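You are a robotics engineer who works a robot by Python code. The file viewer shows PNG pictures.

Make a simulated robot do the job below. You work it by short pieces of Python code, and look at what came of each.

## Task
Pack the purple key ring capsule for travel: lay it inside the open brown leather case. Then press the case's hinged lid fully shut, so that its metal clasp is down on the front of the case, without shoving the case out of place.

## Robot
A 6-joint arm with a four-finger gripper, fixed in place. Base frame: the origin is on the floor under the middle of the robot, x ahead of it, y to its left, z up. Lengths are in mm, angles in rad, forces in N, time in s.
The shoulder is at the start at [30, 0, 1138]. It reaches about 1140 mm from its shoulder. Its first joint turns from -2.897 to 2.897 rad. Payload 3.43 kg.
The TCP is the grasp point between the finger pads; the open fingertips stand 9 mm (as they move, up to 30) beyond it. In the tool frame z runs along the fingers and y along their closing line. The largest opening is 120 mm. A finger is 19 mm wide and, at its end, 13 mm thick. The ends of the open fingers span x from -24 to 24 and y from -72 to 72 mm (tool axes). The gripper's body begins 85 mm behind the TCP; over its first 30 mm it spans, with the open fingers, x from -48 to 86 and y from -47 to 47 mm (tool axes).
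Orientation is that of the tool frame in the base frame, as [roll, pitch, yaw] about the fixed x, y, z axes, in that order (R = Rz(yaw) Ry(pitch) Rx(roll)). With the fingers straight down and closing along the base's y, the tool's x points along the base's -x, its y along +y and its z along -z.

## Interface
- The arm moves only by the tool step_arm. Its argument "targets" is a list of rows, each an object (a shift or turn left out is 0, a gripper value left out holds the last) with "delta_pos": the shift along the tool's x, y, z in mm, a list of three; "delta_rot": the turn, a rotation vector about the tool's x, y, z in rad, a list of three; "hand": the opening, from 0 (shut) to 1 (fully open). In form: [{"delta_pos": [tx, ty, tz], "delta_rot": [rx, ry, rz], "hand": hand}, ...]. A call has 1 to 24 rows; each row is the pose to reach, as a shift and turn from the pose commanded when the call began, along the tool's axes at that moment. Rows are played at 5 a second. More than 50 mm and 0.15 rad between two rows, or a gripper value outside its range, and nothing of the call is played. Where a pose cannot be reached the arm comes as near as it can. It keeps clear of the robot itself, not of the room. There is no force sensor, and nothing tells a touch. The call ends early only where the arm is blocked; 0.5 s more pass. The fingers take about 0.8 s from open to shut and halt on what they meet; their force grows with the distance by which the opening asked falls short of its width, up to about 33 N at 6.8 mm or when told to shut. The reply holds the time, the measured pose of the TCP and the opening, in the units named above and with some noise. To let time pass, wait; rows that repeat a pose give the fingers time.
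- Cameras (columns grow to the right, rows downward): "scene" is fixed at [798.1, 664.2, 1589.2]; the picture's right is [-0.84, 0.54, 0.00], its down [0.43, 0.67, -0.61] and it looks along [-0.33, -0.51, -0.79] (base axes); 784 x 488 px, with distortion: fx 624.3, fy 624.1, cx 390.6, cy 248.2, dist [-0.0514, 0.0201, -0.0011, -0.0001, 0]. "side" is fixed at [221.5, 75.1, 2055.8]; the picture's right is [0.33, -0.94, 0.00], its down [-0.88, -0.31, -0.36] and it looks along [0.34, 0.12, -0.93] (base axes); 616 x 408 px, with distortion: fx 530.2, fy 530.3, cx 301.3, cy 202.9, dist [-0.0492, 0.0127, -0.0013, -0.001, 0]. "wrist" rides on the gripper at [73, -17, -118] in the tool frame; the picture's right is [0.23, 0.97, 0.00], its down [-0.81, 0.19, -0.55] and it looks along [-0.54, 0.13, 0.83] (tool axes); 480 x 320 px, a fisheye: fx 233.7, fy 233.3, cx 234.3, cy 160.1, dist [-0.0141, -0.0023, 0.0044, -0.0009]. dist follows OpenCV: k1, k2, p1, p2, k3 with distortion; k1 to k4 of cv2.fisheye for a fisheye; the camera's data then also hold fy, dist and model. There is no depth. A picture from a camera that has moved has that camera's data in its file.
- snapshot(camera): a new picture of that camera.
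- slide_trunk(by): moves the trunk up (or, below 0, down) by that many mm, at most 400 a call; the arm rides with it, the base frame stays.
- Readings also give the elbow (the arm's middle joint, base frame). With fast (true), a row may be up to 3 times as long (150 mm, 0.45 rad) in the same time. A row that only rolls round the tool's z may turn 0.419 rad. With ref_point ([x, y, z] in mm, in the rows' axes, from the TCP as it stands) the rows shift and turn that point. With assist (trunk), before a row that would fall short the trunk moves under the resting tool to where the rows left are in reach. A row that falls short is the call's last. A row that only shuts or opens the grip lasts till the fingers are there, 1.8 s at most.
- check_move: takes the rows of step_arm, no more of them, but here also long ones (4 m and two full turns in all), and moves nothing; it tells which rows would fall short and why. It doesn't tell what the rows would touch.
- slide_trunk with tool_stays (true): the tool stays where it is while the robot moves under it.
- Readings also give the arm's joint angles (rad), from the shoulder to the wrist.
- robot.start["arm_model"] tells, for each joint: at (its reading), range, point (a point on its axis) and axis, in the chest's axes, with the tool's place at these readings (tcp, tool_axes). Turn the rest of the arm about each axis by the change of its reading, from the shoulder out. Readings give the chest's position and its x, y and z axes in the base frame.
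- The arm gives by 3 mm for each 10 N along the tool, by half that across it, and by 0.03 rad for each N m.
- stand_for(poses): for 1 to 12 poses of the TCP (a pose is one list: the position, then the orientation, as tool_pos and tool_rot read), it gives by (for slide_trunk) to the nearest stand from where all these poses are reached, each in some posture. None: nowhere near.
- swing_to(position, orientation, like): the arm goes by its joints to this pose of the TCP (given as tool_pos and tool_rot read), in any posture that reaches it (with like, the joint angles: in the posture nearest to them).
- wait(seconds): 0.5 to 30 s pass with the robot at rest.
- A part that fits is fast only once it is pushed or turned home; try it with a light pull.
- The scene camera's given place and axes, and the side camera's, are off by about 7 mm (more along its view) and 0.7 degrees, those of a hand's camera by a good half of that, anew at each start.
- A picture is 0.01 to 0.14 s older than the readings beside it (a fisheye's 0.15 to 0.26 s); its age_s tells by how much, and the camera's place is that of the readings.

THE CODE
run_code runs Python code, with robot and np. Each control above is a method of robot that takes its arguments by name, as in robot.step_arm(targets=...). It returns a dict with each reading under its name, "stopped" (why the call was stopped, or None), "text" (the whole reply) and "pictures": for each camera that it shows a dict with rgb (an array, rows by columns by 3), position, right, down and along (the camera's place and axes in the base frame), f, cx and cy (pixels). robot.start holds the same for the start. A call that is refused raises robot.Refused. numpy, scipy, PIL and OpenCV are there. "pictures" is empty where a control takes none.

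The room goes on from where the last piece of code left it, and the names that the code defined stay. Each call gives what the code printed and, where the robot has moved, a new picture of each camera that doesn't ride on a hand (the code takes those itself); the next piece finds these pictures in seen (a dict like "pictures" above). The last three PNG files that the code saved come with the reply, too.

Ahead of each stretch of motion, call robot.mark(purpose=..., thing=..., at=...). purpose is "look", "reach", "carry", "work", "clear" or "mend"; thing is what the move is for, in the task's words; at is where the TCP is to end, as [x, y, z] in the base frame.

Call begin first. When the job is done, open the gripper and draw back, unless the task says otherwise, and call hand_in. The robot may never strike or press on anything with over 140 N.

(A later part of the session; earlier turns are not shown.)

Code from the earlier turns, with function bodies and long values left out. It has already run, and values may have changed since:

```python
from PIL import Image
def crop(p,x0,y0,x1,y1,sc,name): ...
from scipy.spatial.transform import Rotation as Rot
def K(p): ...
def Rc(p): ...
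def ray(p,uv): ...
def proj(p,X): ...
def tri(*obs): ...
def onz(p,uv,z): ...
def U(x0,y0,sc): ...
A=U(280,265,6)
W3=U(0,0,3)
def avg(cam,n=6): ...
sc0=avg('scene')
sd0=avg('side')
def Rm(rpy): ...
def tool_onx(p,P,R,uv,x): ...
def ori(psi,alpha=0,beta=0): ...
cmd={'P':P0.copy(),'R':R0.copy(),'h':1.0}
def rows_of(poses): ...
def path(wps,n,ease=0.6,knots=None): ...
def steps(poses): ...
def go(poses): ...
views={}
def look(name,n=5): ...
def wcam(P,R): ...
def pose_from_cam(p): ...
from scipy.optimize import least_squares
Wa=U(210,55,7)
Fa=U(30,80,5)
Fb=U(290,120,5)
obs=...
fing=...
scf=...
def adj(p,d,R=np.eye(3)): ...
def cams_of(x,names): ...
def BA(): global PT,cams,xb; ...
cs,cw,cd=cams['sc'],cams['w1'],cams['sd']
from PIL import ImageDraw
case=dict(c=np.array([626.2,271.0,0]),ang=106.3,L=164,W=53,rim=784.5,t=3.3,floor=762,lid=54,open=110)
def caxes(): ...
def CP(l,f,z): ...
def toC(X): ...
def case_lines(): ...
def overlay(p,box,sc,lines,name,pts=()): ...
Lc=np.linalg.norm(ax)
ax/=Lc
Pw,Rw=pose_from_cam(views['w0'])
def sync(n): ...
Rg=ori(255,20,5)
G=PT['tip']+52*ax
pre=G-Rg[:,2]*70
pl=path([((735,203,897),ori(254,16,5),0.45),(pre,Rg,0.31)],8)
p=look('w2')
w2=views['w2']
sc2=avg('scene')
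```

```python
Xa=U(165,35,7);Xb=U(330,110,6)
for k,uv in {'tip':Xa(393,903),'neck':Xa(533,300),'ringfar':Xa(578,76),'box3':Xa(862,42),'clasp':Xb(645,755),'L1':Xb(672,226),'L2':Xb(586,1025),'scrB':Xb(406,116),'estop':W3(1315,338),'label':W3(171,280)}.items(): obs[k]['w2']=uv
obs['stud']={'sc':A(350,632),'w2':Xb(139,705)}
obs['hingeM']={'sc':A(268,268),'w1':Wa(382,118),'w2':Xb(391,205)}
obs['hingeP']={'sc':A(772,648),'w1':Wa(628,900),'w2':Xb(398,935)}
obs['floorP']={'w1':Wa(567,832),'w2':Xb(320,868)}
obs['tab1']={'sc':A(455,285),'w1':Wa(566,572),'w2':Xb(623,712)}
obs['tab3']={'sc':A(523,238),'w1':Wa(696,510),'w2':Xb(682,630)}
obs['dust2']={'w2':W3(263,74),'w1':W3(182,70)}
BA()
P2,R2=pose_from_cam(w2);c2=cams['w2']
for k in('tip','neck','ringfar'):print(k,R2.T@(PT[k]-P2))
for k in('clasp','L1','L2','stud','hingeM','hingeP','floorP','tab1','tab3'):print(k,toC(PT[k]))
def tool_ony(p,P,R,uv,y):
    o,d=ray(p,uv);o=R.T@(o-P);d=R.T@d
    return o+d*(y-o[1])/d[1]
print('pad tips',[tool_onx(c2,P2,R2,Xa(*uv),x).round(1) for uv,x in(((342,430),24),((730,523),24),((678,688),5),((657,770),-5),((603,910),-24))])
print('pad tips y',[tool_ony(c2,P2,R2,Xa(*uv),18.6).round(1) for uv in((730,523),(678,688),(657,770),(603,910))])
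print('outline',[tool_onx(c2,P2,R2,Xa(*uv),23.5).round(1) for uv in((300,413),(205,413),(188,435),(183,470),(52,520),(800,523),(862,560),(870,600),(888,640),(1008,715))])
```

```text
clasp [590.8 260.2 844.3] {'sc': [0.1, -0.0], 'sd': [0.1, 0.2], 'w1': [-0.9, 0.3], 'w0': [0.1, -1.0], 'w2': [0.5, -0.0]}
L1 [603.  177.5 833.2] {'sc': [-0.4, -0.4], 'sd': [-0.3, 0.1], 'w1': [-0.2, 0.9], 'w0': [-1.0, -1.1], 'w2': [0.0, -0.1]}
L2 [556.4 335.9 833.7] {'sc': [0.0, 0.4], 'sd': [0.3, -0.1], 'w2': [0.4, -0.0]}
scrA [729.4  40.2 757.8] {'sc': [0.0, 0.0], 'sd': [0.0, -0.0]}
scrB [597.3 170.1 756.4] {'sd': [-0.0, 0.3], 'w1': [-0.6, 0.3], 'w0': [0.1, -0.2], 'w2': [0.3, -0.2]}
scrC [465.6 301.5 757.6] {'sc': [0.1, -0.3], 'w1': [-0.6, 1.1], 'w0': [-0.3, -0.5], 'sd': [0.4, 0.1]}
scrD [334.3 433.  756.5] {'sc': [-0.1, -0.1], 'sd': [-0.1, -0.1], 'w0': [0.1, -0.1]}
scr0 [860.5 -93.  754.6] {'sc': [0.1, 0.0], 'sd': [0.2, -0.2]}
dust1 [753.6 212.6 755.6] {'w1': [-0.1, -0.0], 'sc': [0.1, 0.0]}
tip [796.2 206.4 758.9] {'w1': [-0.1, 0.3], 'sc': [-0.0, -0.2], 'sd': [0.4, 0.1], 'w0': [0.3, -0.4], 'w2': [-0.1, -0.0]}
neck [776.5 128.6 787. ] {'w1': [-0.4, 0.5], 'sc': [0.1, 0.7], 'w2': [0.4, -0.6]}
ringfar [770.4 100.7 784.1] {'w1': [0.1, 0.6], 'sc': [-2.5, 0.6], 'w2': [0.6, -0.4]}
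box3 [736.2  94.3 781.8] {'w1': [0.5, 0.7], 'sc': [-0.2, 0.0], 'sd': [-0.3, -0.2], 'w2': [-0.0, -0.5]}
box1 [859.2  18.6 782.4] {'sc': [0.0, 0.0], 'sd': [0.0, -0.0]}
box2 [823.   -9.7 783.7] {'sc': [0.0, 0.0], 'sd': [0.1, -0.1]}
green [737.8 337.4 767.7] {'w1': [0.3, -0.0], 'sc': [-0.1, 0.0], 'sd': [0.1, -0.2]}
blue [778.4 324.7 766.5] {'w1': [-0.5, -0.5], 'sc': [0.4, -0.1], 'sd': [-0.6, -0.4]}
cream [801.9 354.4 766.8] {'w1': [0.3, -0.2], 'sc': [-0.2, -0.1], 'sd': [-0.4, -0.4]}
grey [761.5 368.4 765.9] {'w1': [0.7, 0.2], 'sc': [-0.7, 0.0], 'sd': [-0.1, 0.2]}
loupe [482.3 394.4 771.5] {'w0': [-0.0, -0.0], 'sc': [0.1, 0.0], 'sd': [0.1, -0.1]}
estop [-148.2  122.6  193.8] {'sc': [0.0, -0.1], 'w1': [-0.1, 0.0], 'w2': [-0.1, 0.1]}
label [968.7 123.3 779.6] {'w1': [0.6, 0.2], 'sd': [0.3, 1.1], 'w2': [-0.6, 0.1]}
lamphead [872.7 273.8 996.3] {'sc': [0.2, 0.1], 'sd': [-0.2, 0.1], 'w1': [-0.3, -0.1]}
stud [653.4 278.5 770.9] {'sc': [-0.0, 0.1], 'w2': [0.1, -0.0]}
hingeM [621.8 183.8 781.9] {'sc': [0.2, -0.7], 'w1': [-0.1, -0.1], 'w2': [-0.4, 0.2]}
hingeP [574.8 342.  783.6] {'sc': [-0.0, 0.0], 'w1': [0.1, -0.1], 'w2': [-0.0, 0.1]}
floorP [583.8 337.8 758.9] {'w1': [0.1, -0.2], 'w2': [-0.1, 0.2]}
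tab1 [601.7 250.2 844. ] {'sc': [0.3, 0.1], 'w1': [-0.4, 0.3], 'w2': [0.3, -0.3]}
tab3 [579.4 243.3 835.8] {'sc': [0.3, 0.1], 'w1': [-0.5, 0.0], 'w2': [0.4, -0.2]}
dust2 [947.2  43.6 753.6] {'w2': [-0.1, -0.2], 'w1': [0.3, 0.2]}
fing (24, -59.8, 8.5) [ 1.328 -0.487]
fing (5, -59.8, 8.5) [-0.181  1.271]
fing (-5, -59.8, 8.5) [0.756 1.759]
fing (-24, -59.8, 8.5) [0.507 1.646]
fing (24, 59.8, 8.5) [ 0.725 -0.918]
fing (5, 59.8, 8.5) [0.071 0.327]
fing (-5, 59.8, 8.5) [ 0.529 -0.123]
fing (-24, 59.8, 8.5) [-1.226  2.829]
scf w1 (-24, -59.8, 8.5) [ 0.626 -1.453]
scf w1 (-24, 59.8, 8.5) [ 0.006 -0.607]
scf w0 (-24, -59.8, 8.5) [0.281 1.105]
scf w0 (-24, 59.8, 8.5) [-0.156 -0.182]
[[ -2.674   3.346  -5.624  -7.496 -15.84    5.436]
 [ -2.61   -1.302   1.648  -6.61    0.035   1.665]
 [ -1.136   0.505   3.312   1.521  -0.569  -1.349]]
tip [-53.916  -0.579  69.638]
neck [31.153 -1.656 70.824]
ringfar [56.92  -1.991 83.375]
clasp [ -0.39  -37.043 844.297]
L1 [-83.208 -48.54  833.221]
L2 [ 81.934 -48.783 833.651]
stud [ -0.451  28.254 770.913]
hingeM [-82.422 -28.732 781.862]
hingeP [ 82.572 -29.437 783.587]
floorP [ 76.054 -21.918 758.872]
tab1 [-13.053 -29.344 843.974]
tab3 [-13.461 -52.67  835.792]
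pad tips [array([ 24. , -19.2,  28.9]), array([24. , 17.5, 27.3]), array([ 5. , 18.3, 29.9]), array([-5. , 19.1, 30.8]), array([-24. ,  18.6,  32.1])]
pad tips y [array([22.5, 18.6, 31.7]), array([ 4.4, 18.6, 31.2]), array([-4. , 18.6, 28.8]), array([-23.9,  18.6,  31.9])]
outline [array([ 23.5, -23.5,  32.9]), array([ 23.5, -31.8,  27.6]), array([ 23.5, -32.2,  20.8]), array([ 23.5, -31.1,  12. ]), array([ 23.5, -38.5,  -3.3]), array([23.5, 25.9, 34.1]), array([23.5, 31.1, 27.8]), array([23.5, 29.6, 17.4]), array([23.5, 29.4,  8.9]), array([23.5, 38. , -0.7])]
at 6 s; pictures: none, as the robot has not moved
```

```python
sync('w2')
Pg=cmd['P']+cmd['R']@np.array([-1.5,-0.8,45.2]);Rg=cmd['R'].copy()
robot.mark(purpose='reach',thing='purple key ring capsule',at=[float(v) for v in Pg])
pl=path([(Pg,Rg,0.27)],5,ease=0.8)+[(Pg,Rg,0.08)]
r=go(pl)
p=look('w3');crop(p,0,0,480,320,3,'a.png');crop(p,165,10,315,185,6,'b.png')
```

```text
sync [ 0.695 -1.076 -2.026] [-0.     0.001 -0.001]
t: 9.0
tool_pos: [784.3, 169.1, 800.6]
tool_rot: [-3.056, -0.348, -1.834]
grip_width: 15.8
joint angles: [-0.325, 1.239, 0.0, 2.251, -0.339, 1.684, -1.018]
elbow: [401.5, 127.2, 1274.4]
joints allow a turn about the tool's z of: [4.014, -1.92]
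trunk travel left (down, up): [-125.0, 415.0]
chest position: [5.6, 1.8, 1137.9]
chest axes: [[1.0, 0.0, -0.0042], [0.0, 1.0, -0.0018], [0.0042, 0.0018, 1.0]]
stopped None err [0.55  1.683 0.905] [ 0.002  0.    -0.001]
at 9 s; pictures: scene, side, a.png, b.png
```

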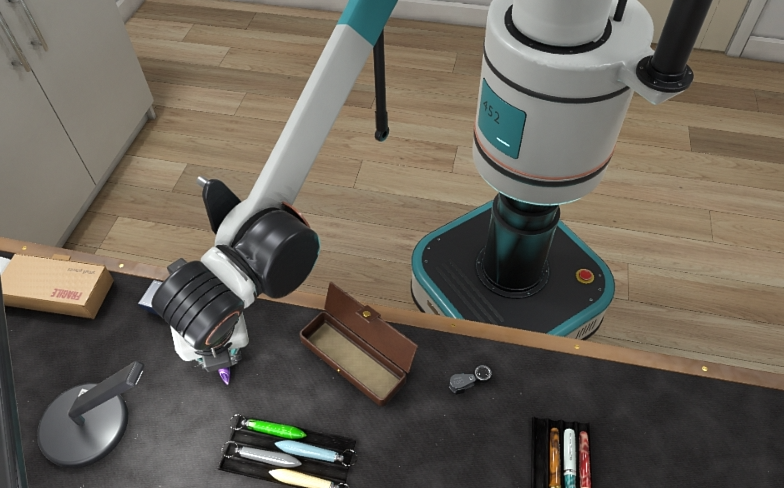

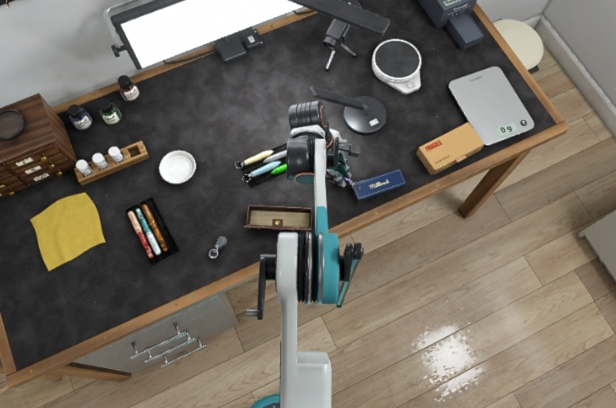

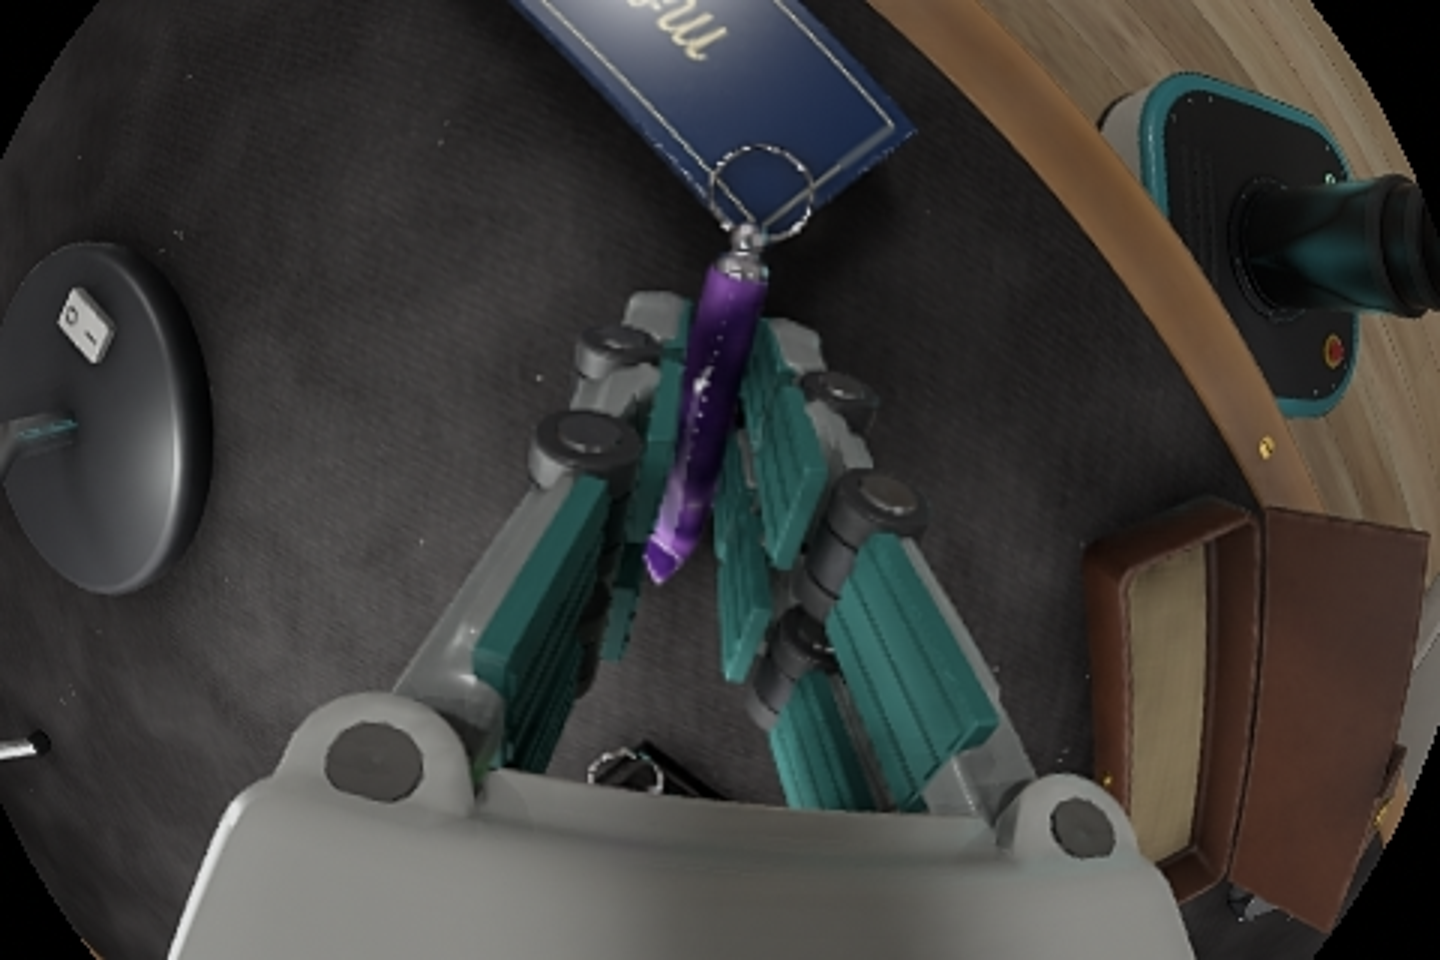

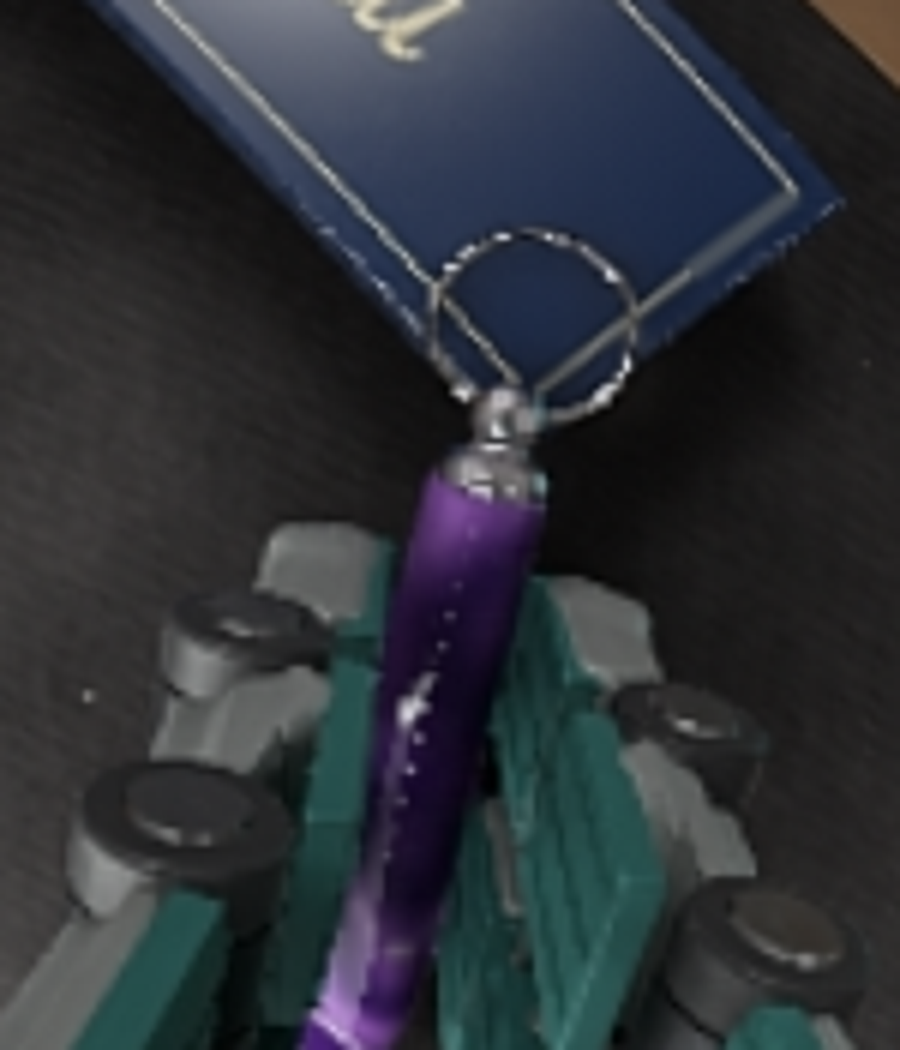

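```python
case.update(c=np.array([626.3,270.9,0]),ang=106.5,L=164,W=53,rim=782.3,floor=759,t=3.2,open=112)
ref=np.array([0,0,25.])
Rh=ori(286.5,7,-2);Ph=CP(14,4,826)-Rh@ref
P1=cmd['P']+np.array([-8,8,38.])
pl=path([(P1,ori(256,19,5),0.08),((715,228,862),ori(272,13,1),0.08),(Ph,Rh,0.08)],12,ease=0.8)
print(steps(pl),[p[0].round() for p in pl])
robot.mark(purpose='carry',thing='purple key ring capsule',at=[float(v) for v in Ph])
r=go(pl)
p=look('w4');crop(p,0,0,480,320,3,'a.png')
sc4=avg('scene');crop(sc4,270,255,440,425,6,'b.png')
```

```text
(np.float64(28.206369778558656), 0.08517867015650948) [array([783., 168., 809.]), array([780., 171., 825.]), array([775., 176., 839.]), array([764., 186., 849.]), array([746., 202., 857.]), array([725., 220., 861.]), array([704., 236., 862.]), array([683., 251., 861.]), array([664., 265., 859.]), array([646., 276., 856.]), array([633., 284., 853.]), array([626., 289., 851.])]
t: 11.9
tool_pos: [626.7, 292.4, 852.8]
tool_rot: [3.111, -0.128, -1.286]
grip_width: 15.8
joint angles: [-0.497, 0.911, 0.0, 2.456, -0.115, 1.625, -1.358]
elbow: [317.5, 155.9, 1391.9]
joints allow a turn about the tool's z of: [4.363, -1.571]
trunk travel left (down, up): [-125.0, 415.0]
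chest position: [4.5, 2.9, 1137.3]
chest axes: [[1.0, 0.0, -0.0034], [0.0, 1.0, -0.0022], [0.0034, 0.0022, 1.0]]
stopped None err [0.569 3.773 2.001] [-0.004 -0.006 -0.003]
at 12 s; pictures: scene, side, a.png, b.png
```

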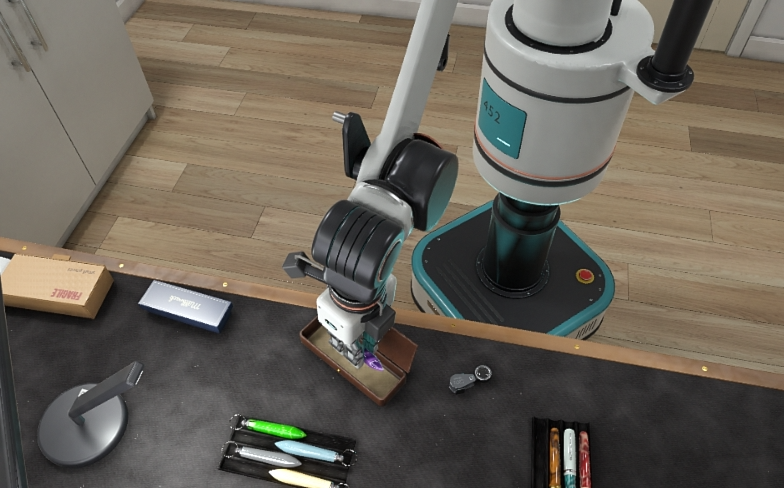

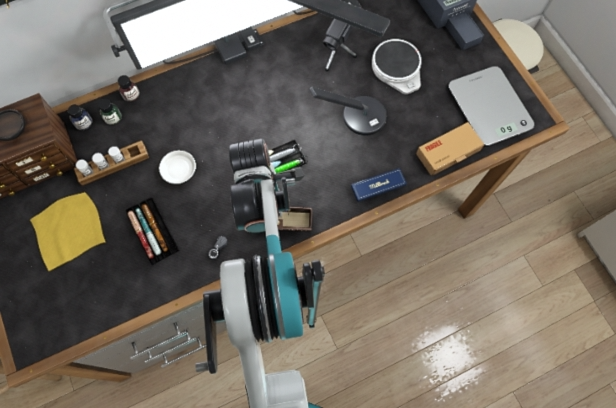

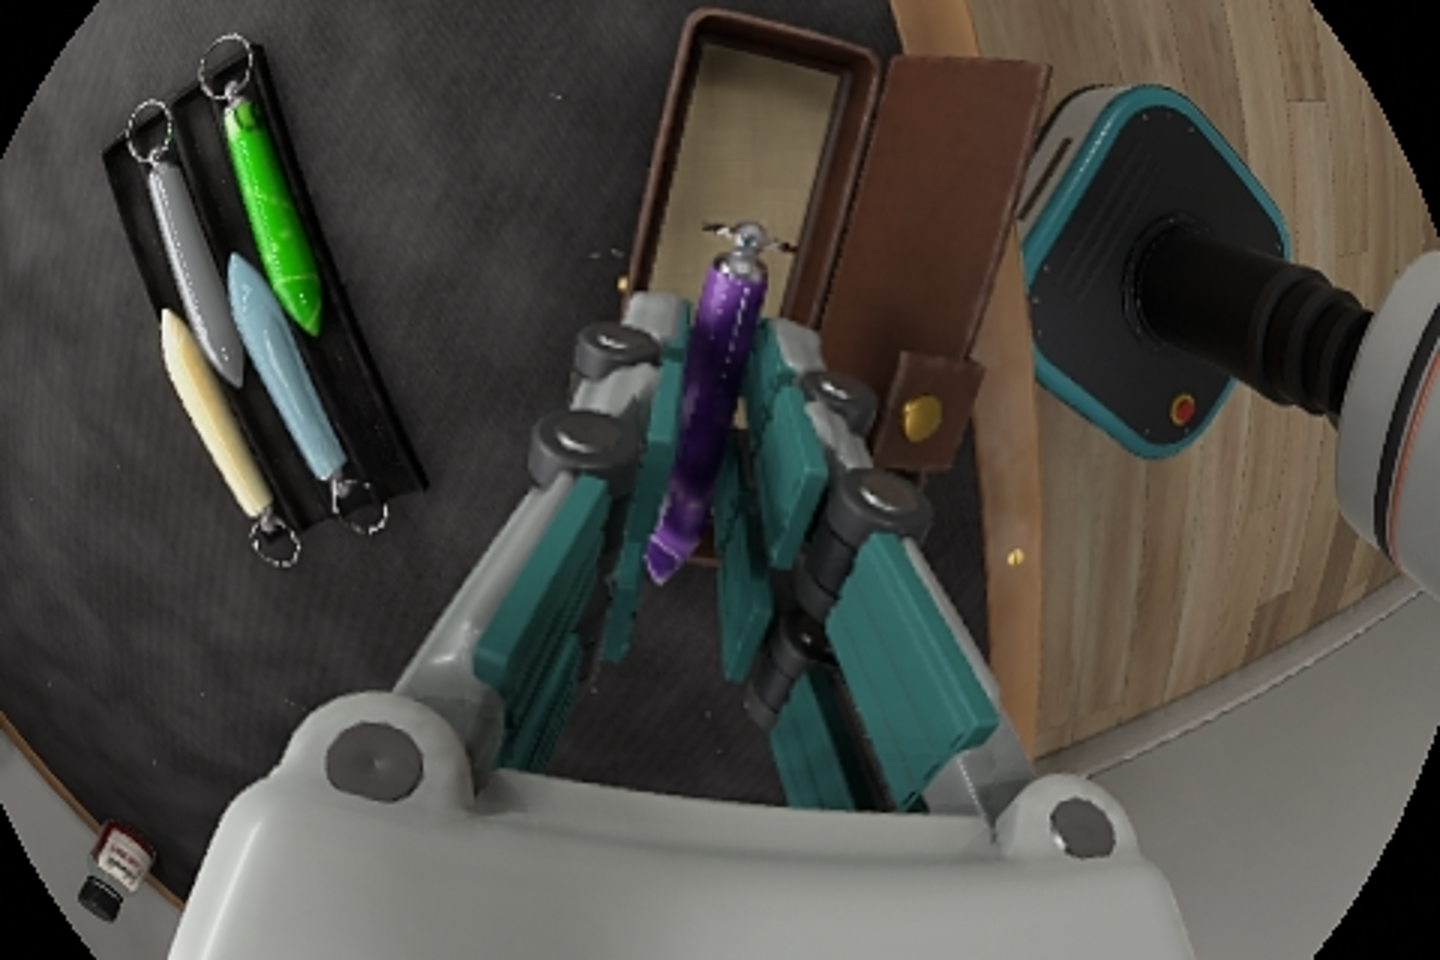

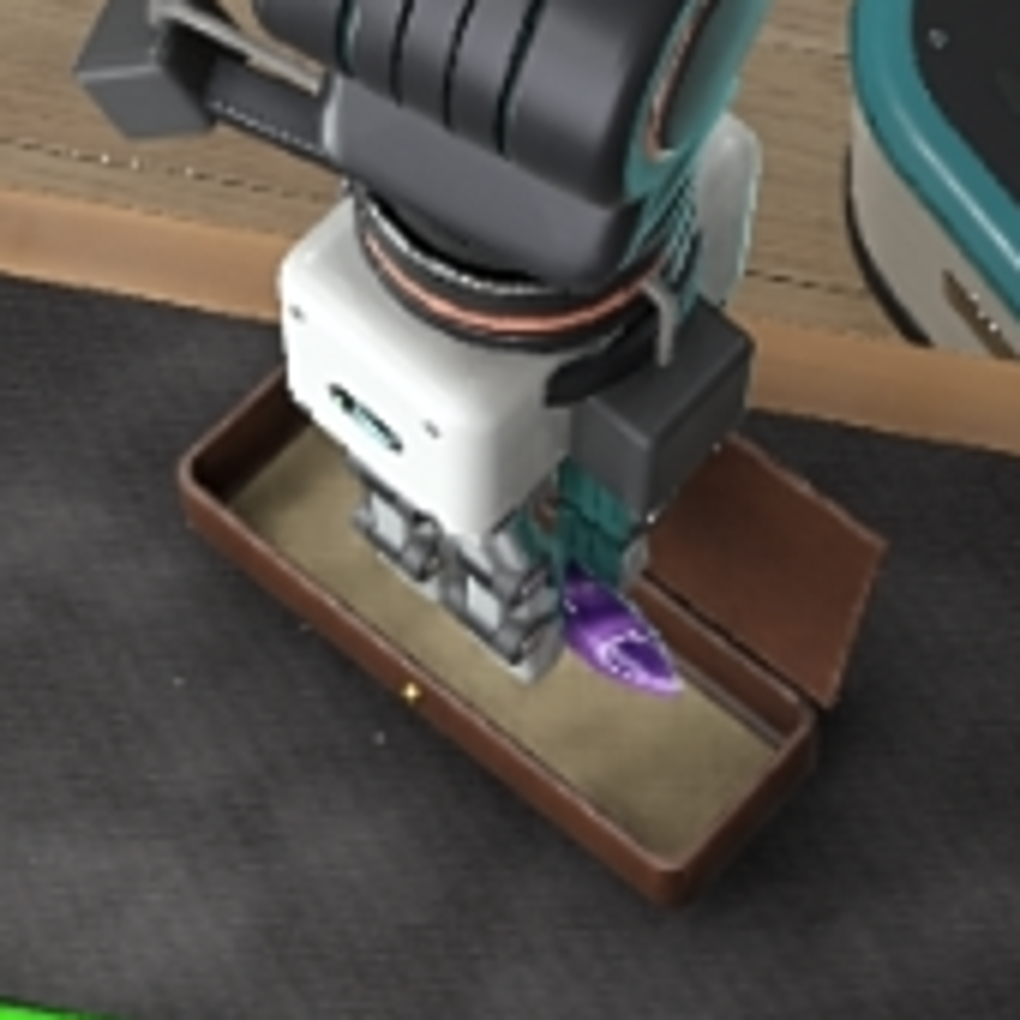

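```python
w4=views['w4']
crop(w4,195,0,360,170,6,'a.png');crop(w4,190,60,340,210,7,'b.png')
P4,R4=pose_from_cam(w4);print(P4,toC(P4+R4@ref),Rot.from_matrix(R4).as_euler('xyz'))
c4=adj(w4,xb[12:18],R4)
overlay(c4,(195,0,360,200),5,case_lines(),'c.png',[PT[k] for k in('clasp','L1','stud','hingeM','tab1','tab3')])
```

```text
[625.245 290.27  850.84 ] [ 15.788   3.678 826.044] [ 3.109 -0.124 -1.284]
at 12 s; pictures: a.png, b.png, c.png
```

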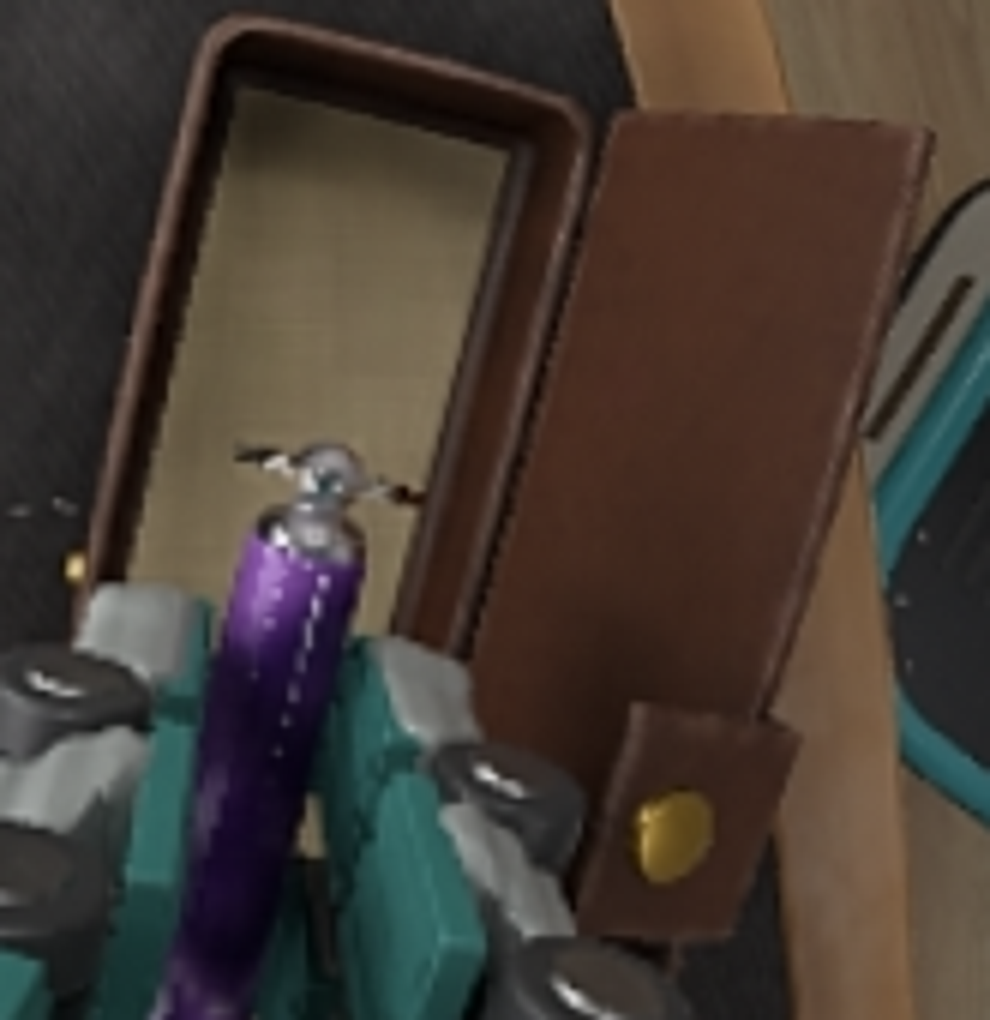

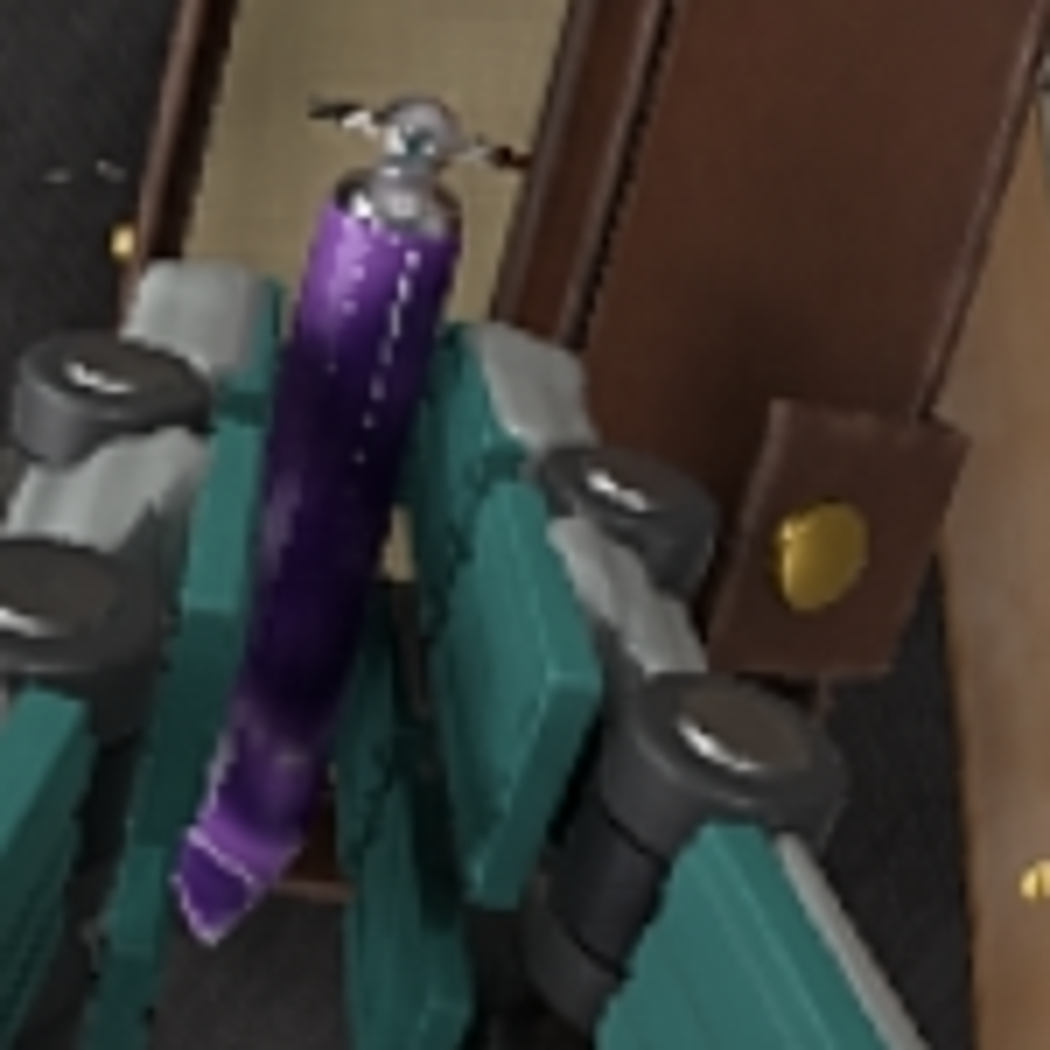

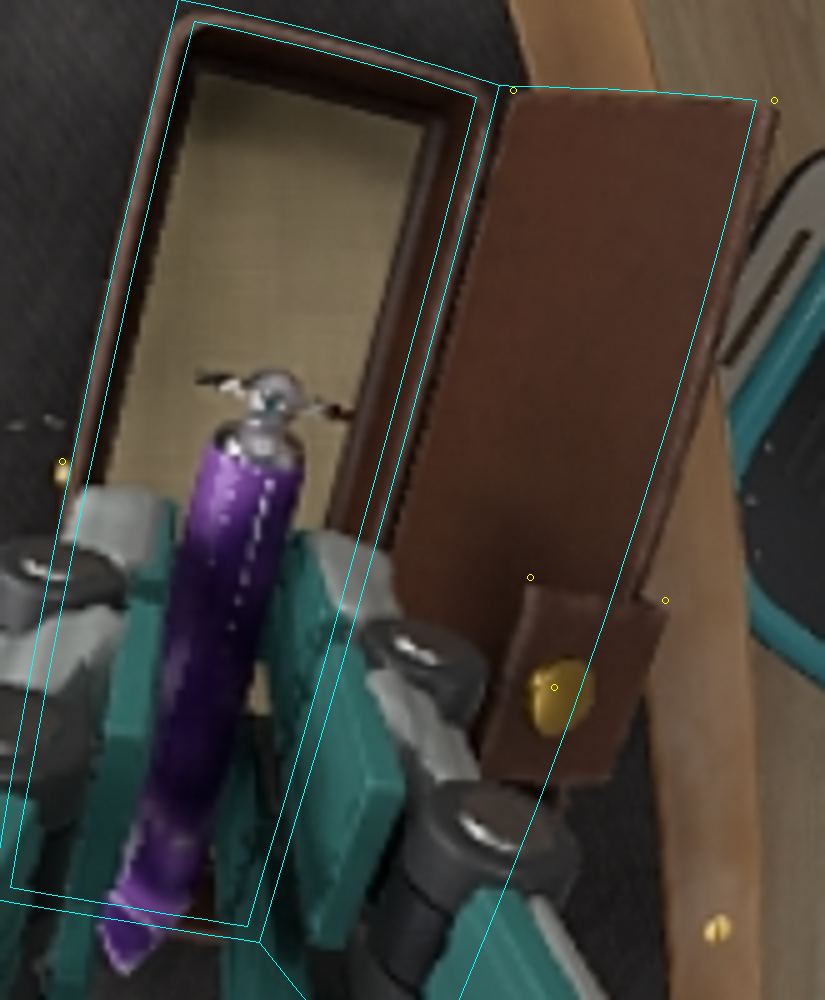

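```python
Ya=U(195,0,6);Yb=U(190,60,7);Zb=U(165,10,6)
for k,uv in {'clasp':Ya(674,834),'L1':Ya(934,133),'stud':Ya(77,570),'hingeM':Ya(614,112),'tab1':Ya(632,703),'tab3':Ya(801,733),'scrC':W3(1015,558),'estop':W3(1183,410),'green':W3(314,336),'blue':W3(234,254),'cream':W3(167,310),'grey':W3(239,387),'dust1':W3(555,96)}.items(): obs[k]['w4']=uv
for k,uv in {'box3':Zb(845,203),'scrB':W3(1266,447),'L1':W3(1428,534),'hingeM':W3(1266,506),'hingeP':W3(1228,880),'L2':W3(1329,932),'stud':W3(1107,781),'label':W3(87,326),'estop':W3(1333,351),'dust2':W3(189,76)}.items(): obs[k]['w3']=uv
obs['floorM']={'sc':A(272,347),'w1':Wa(343,155),'w4':Ya(510,148)}
obs['floorMF']={'w1':Wa(145,232),'w4':Ya(238,85)}
obs.pop('ringfar',None)
def cams_of2(x,names):
    c={'sc':adj(sc0,x[0:6]),'sd':adj(sd0,x[6:12])};T={}
    for i,n in enumerate(names):
        P,R=pose_from_cam(views[n]);d=x[18+6*i:24+6*i]
        P=P+d[:3];R=Rot.from_rotvec(d[3:]/1000).as_matrix()@R;T[n]=(P,R)
        c[n]=adj(wcam(P,R),x[12:18],R);c[n]['rgb']=views[n]['rgb']
    return c,T
def BA2(show=True):
    global xb,cams,PT,TP
    names=list(views);keys=list(obs);N=18+6*len(names);x0=np.zeros(N);x0[:18]=xb[:18];c0,_=cams_of2(x0,names)
    X0=np.array([tri(*[(c0[c],uv) for c,uv in obs[k].items()])[0] for k in keys])
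    def res(x,show=False):
        c,T=cams_of2(x,names);X=x[N:].reshape(-1,3)
        r=[x[:N]/np.array([6,6,6,9,9,9]*2+[3,3,3,5,5,5]+[.7,.7,.7,2,2,2]*len(names))]
        for n in c:
            ii=[i for i,k in enumerate(keys) if n in obs[k]]
            if not ii: continue
            e=proj(c[n],X[ii])-np.array([obs[keys[i]][n] for i in ii]);r.append(e.ravel()/0.5)
            if show: print(n,'rms',np.sqrt((e**2).mean()).round(2),[(keys[i],v.round(1).tolist()) for i,v in zip(ii,e) if np.abs(v).max()>0.9])
        P,R=T['w0'];e=proj(c['w0'],[P+R@np.array(t) for t,_ in fing])-np.array([uv for _,uv in fing]);r.append(e.ravel()/1.5)
        for n,t,uv in scf:
            P,R=T[n];r.append((proj(c['sc'],P+R@np.array(t))[0]-uv)/0.8)
        sc=[X[keys.index(k),2] for k in('scrA','scrB','scrC','scrD','scr0')];r.append((np.array(sc)-np.mean(sc))/0.7)
        return np.concatenate(r)
    o=least_squares(res,np.r_[x0,X0.ravel()],loss='soft_l1',f_scale=1.5,max_nfev=40)
    xb=o.x[:N];cams,TP=cams_of2(xb,names);PT=dict(zip(keys,o.x[N:].reshape(-1,3)));res(o.x,show);print(xb.reshape(-1,6))
BA2()
for k in('clasp','L1','L2','stud','hingeM','hingeP','floorP','floorM','floorMF','tab1','tab3','scrB','dust1'):print(k,toC(PT[k]).round(1))
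P4,R4=TP['w4'];c4=cams['w4'];print('ref',toC(P4+R4@ref))
for z in(782,784):
  print(z,'front outer',[toC(onz(c4,Ya(*uv),z))[:2].round(1).tolist() for uv in((188,80),(140,265),(92,520))],'front inner',[toC(onz(c4,Ya(*uv),z))[:2].round(1).tolist() for uv in((209,80),(160,265),(113,520))])
  print(z,'back inner',[toC(onz(c4,Ya(*uv),z))[:2].round(1).tolist() for uv in((573,160),(512,400),(450,630))],'back outer',[toC(onz(c4,Ya(*uv),z))[:2].round(1).tolist() for uv in((590,160),(529,400),(467,630))])
print('outline',[tool_onx(c4,P4,R4,Yb(*uv),23.5).round(1) for uv in((277,283),(150,268),(137,295),(122,335),(15,385),(445,322),(578,360),(585,400),(598,445),(716,520),(846,770))])
print('capsule',[tool_ony(c4,P4,R4,Yb(*uv),-0.5).round(1) for uv in((208,945),(395,215),(418,135))])
```

```text
sc rms 3.97 [('dust1', [28.6, 0.1]), ('grey', [-0.9, 0.0]), ('hingeM', [-0.3, -1.0])]
sd rms 0.31 [('label', [0.5, 1.1])]
w1 rms 4.39 [('dust1', [29.7, -0.1])]
w0 rms 0.31 []
w2 rms 0.24 []
w3 rms 0.24 []
w4 rms 3.51 [('dust1', [-2.3, -19.1])]
[[ -0.706   1.896  -7.5    -7.284 -12.795   3.114]
 [ -0.911  -1.886  -0.507  -5.091   1.218   1.186]
 [ -1.477   0.661   2.845  -0.837   0.881   0.576]
 [  0.221   0.883  -0.326   0.889   0.398   0.421]
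 [ -0.19   -0.161   0.072  -0.187   0.545  -0.186]
 [ -0.991   0.1     1.044   1.043  -0.48    0.354]
 [  0.169  -0.357  -1.12    0.138   0.813  -0.254]
 [  0.639  -0.289   0.371  -1.377  -1.248  -0.794]]
clasp [  0.4 -37.5 846.1]
L1 [-81.7 -49.3 835. ]
L2 [ 82.8 -48.8 835.6]
stud [  0.8  27.6 773. ]
hingeM [-81.5 -29.2 784.4]
hingeP [ 83.3 -29.3 785.4]
floorP [ 76.2 -21.6 761.8]
floorM [-75.5 -21.2 760.5]
floorMF [-74.3  19.9 763.9]
tab1 [-12.1 -29.1 845.8]
tab3 [-12.2 -52.8 837.8]
scrB [-87.  -57.1 757.8]
dust1 [-72.3  70.8 729.7]
ref [ 15.288   4.227 826.42 ]
782 front outer [[-70.5, 27.1], [-43.9, 27.7], [-8.0, 26.7]] front inner [[-71.1, 24.4], [-44.4, 25.1], [-8.6, 23.9]]
782 back inner [[-73.3, -25.5], [-37.5, -25.6], [-3.2, -25.6]] back outer [[-74.1, -27.8], [-38.1, -27.9], [-3.8, -28.0]]
784 front outer [[-70.2, 27.1], [-43.8, 27.6], [-8.3, 26.7]] front inner [[-70.8, 24.5], [-44.3, 25.1], [-8.9, 23.9]]
784 back inner [[-72.9, -24.9], [-37.5, -25.1], [-3.6, -25.1]] back outer [[-73.7, -27.2], [-38.1, -27.4], [-4.2, -27.5]]
outline [array([23.5, -8.5, 28.1]), array([ 23.5, -20. ,  24.9]), array([ 23.5, -20.5,  17.2]), array([ 23.5, -20.7,   7.2]), array([ 23.5, -27.2,  -6.6]), array([23.5,  7.4, 27.6]), array([23.5, 20.1, 25.8]), array([23.5, 19.2, 15.6]), array([23.5, 18.8,  5.9]), array([23.5, 27.1, -3.7]), array([ 23.5,  28.4, -36.6])]
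capsule [array([-45.7,  -0.5,  15.9]), array([34.5, -0.5, 20.2]), array([42.1, -0.5, 19.1])]
at 12 s; pictures: none, as the robot has not moved
```

```python
obs['dust1'].pop('w4');BA2(False)
P4,R4=TP['w4'];c4=cams['w4']
for k in('clasp','stud','hingeM','hingeP','floorP','floorM','floorMF','tab1','scrB','dust1'):print(k,toC(PT[k]).round(1))
cs4=dict(cams['sc']);cs4['rgb']=sc4['rgb']
X,e=tri((cs4,U(270,255,6)(684,688)),(c4,Yb(208,945)));print('tip in tool',R4.T@(X-P4),e)
fi=toC(onz(c4,Ya(113,520),784))[1];bi=toC(onz(c4,Ya(450,630),784))[1];print(fi,bi,'ref',toC(P4+R4@ref))
cmd['P'],cmd['R']=P4.copy(),R4.copy()
f0=-0.9
def inpose(l,z,al,h=0.08,be=-5):
    R=ori(286.5,al,be);return (CP(l,f0+(z-771)*np.tan(np.radians(-be)),z)-R@ref,R,h)
pl=[inpose(14,822,6.6,be=-3),inpose(10,813,6,be=-4.5),inpose(5,802,5),inpose(2,792,4),inpose(2,787,3.5),inpose(6,783.5,3),inpose(12,780.5,2.6),inpose(18,777,2.3),inpose(21.5,773.5,2),inpose(22,771.3,2)]
print(steps(pl),[toC(p[0]+p[1]@ref).round(1) for p in pl])
```

```text
[[ -1.124   1.987  -7.325  -7.393 -13.361   3.258]
 [ -0.815  -1.634  -0.484  -5.284   1.195   1.202]
 [ -1.408   0.639   2.914  -0.957   0.215   0.708]
 [  0.266   0.854  -0.244   0.662   0.177   0.421]
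 [ -0.194  -0.158   0.038  -0.131   0.68   -0.167]
 [ -0.965   0.098   1.139   1.012  -0.424   0.338]
 [  0.18   -0.33   -1.038   0.088   0.867  -0.287]
 [  0.558  -0.306   0.256  -0.867  -0.934  -0.844]]
clasp [  0.4 -37.5 846.2]
stud [  0.9  27.6 773.1]
hingeM [-81.4 -29.2 784.4]
hingeP [ 83.3 -29.2 785.6]
floorP [ 76.1 -21.4 762. ]
floorM [-75.4 -21.2 760.8]
floorMF [-74.2  19.9 763.8]
tab1 [-12.1 -29.1 845.9]
scrB [-87.  -57.  757.9]
dust1 [-90.9 104.6 757.7]
tip in tool [-51.328   0.967  21.798] [0.8, 0.8]
23.836530494720787 -25.147099085868902 ref [ 15.309   4.14  826.303]
(np.float64(12.253773836704752), 0.02819654592526667) [array([ 14. ,   1.8, 822. ]), array([ 10. ,   2.4, 813. ]), array([  5. ,   1.8, 802. ]), array([  2. ,   0.9, 792. ]), array([  2. ,   0.5, 787. ]), array([  6. ,   0.2, 783.5]), array([ 12. ,  -0.1, 780.5]), array([ 18. ,  -0.4, 777. ]), array([ 21.5,  -0.7, 773.5]), array([ 22. ,  -0.9, 771.3])]
at 12 s; pictures: none, as the robot has not moved
```

```python
robot.mark(purpose='carry',thing='purple key ring capsule',at=[float(v) for v in pl[-1][0]])
r=go(pl)
p=look('w5');crop(p,0,0,480,320,3,'a.png');crop(p,170,0,340,170,6,'b.png')
sc5=avg('scene');crop(sc5,270,255,440,425,6,'c.png')
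P5,R5=pose_from_cam(p);print(toC(P5+R5@ref))
```

```text
t: 14.3
tool_pos: [621.1, 294.3, 797.3]
tool_rot: [3.049, -0.031, -1.28]
grip_width: 15.8
joint angles: [-0.468, 1.023, 0.0, 2.519, -0.016, 1.662, -1.393]
elbow: [346.4, 156.8, 1355.2]
joints allow a turn about the tool's z of: [4.363, -1.571]
trunk travel left (down, up): [-125.0, 415.0]
chest position: [4.6, 2.7, 1137.3]
chest axes: [[1.0, 0.0, -0.0034], [0.0, 1.0, -0.0022], [0.0034, 0.0022, 1.0]]
stopped None err [0.044 1.102 1.11 ] [0.002 0.006 0.003]
[ 23.816  -2.074 771.019]
at 14 s; pictures: scene, side, a.png, b.png, c.png
```

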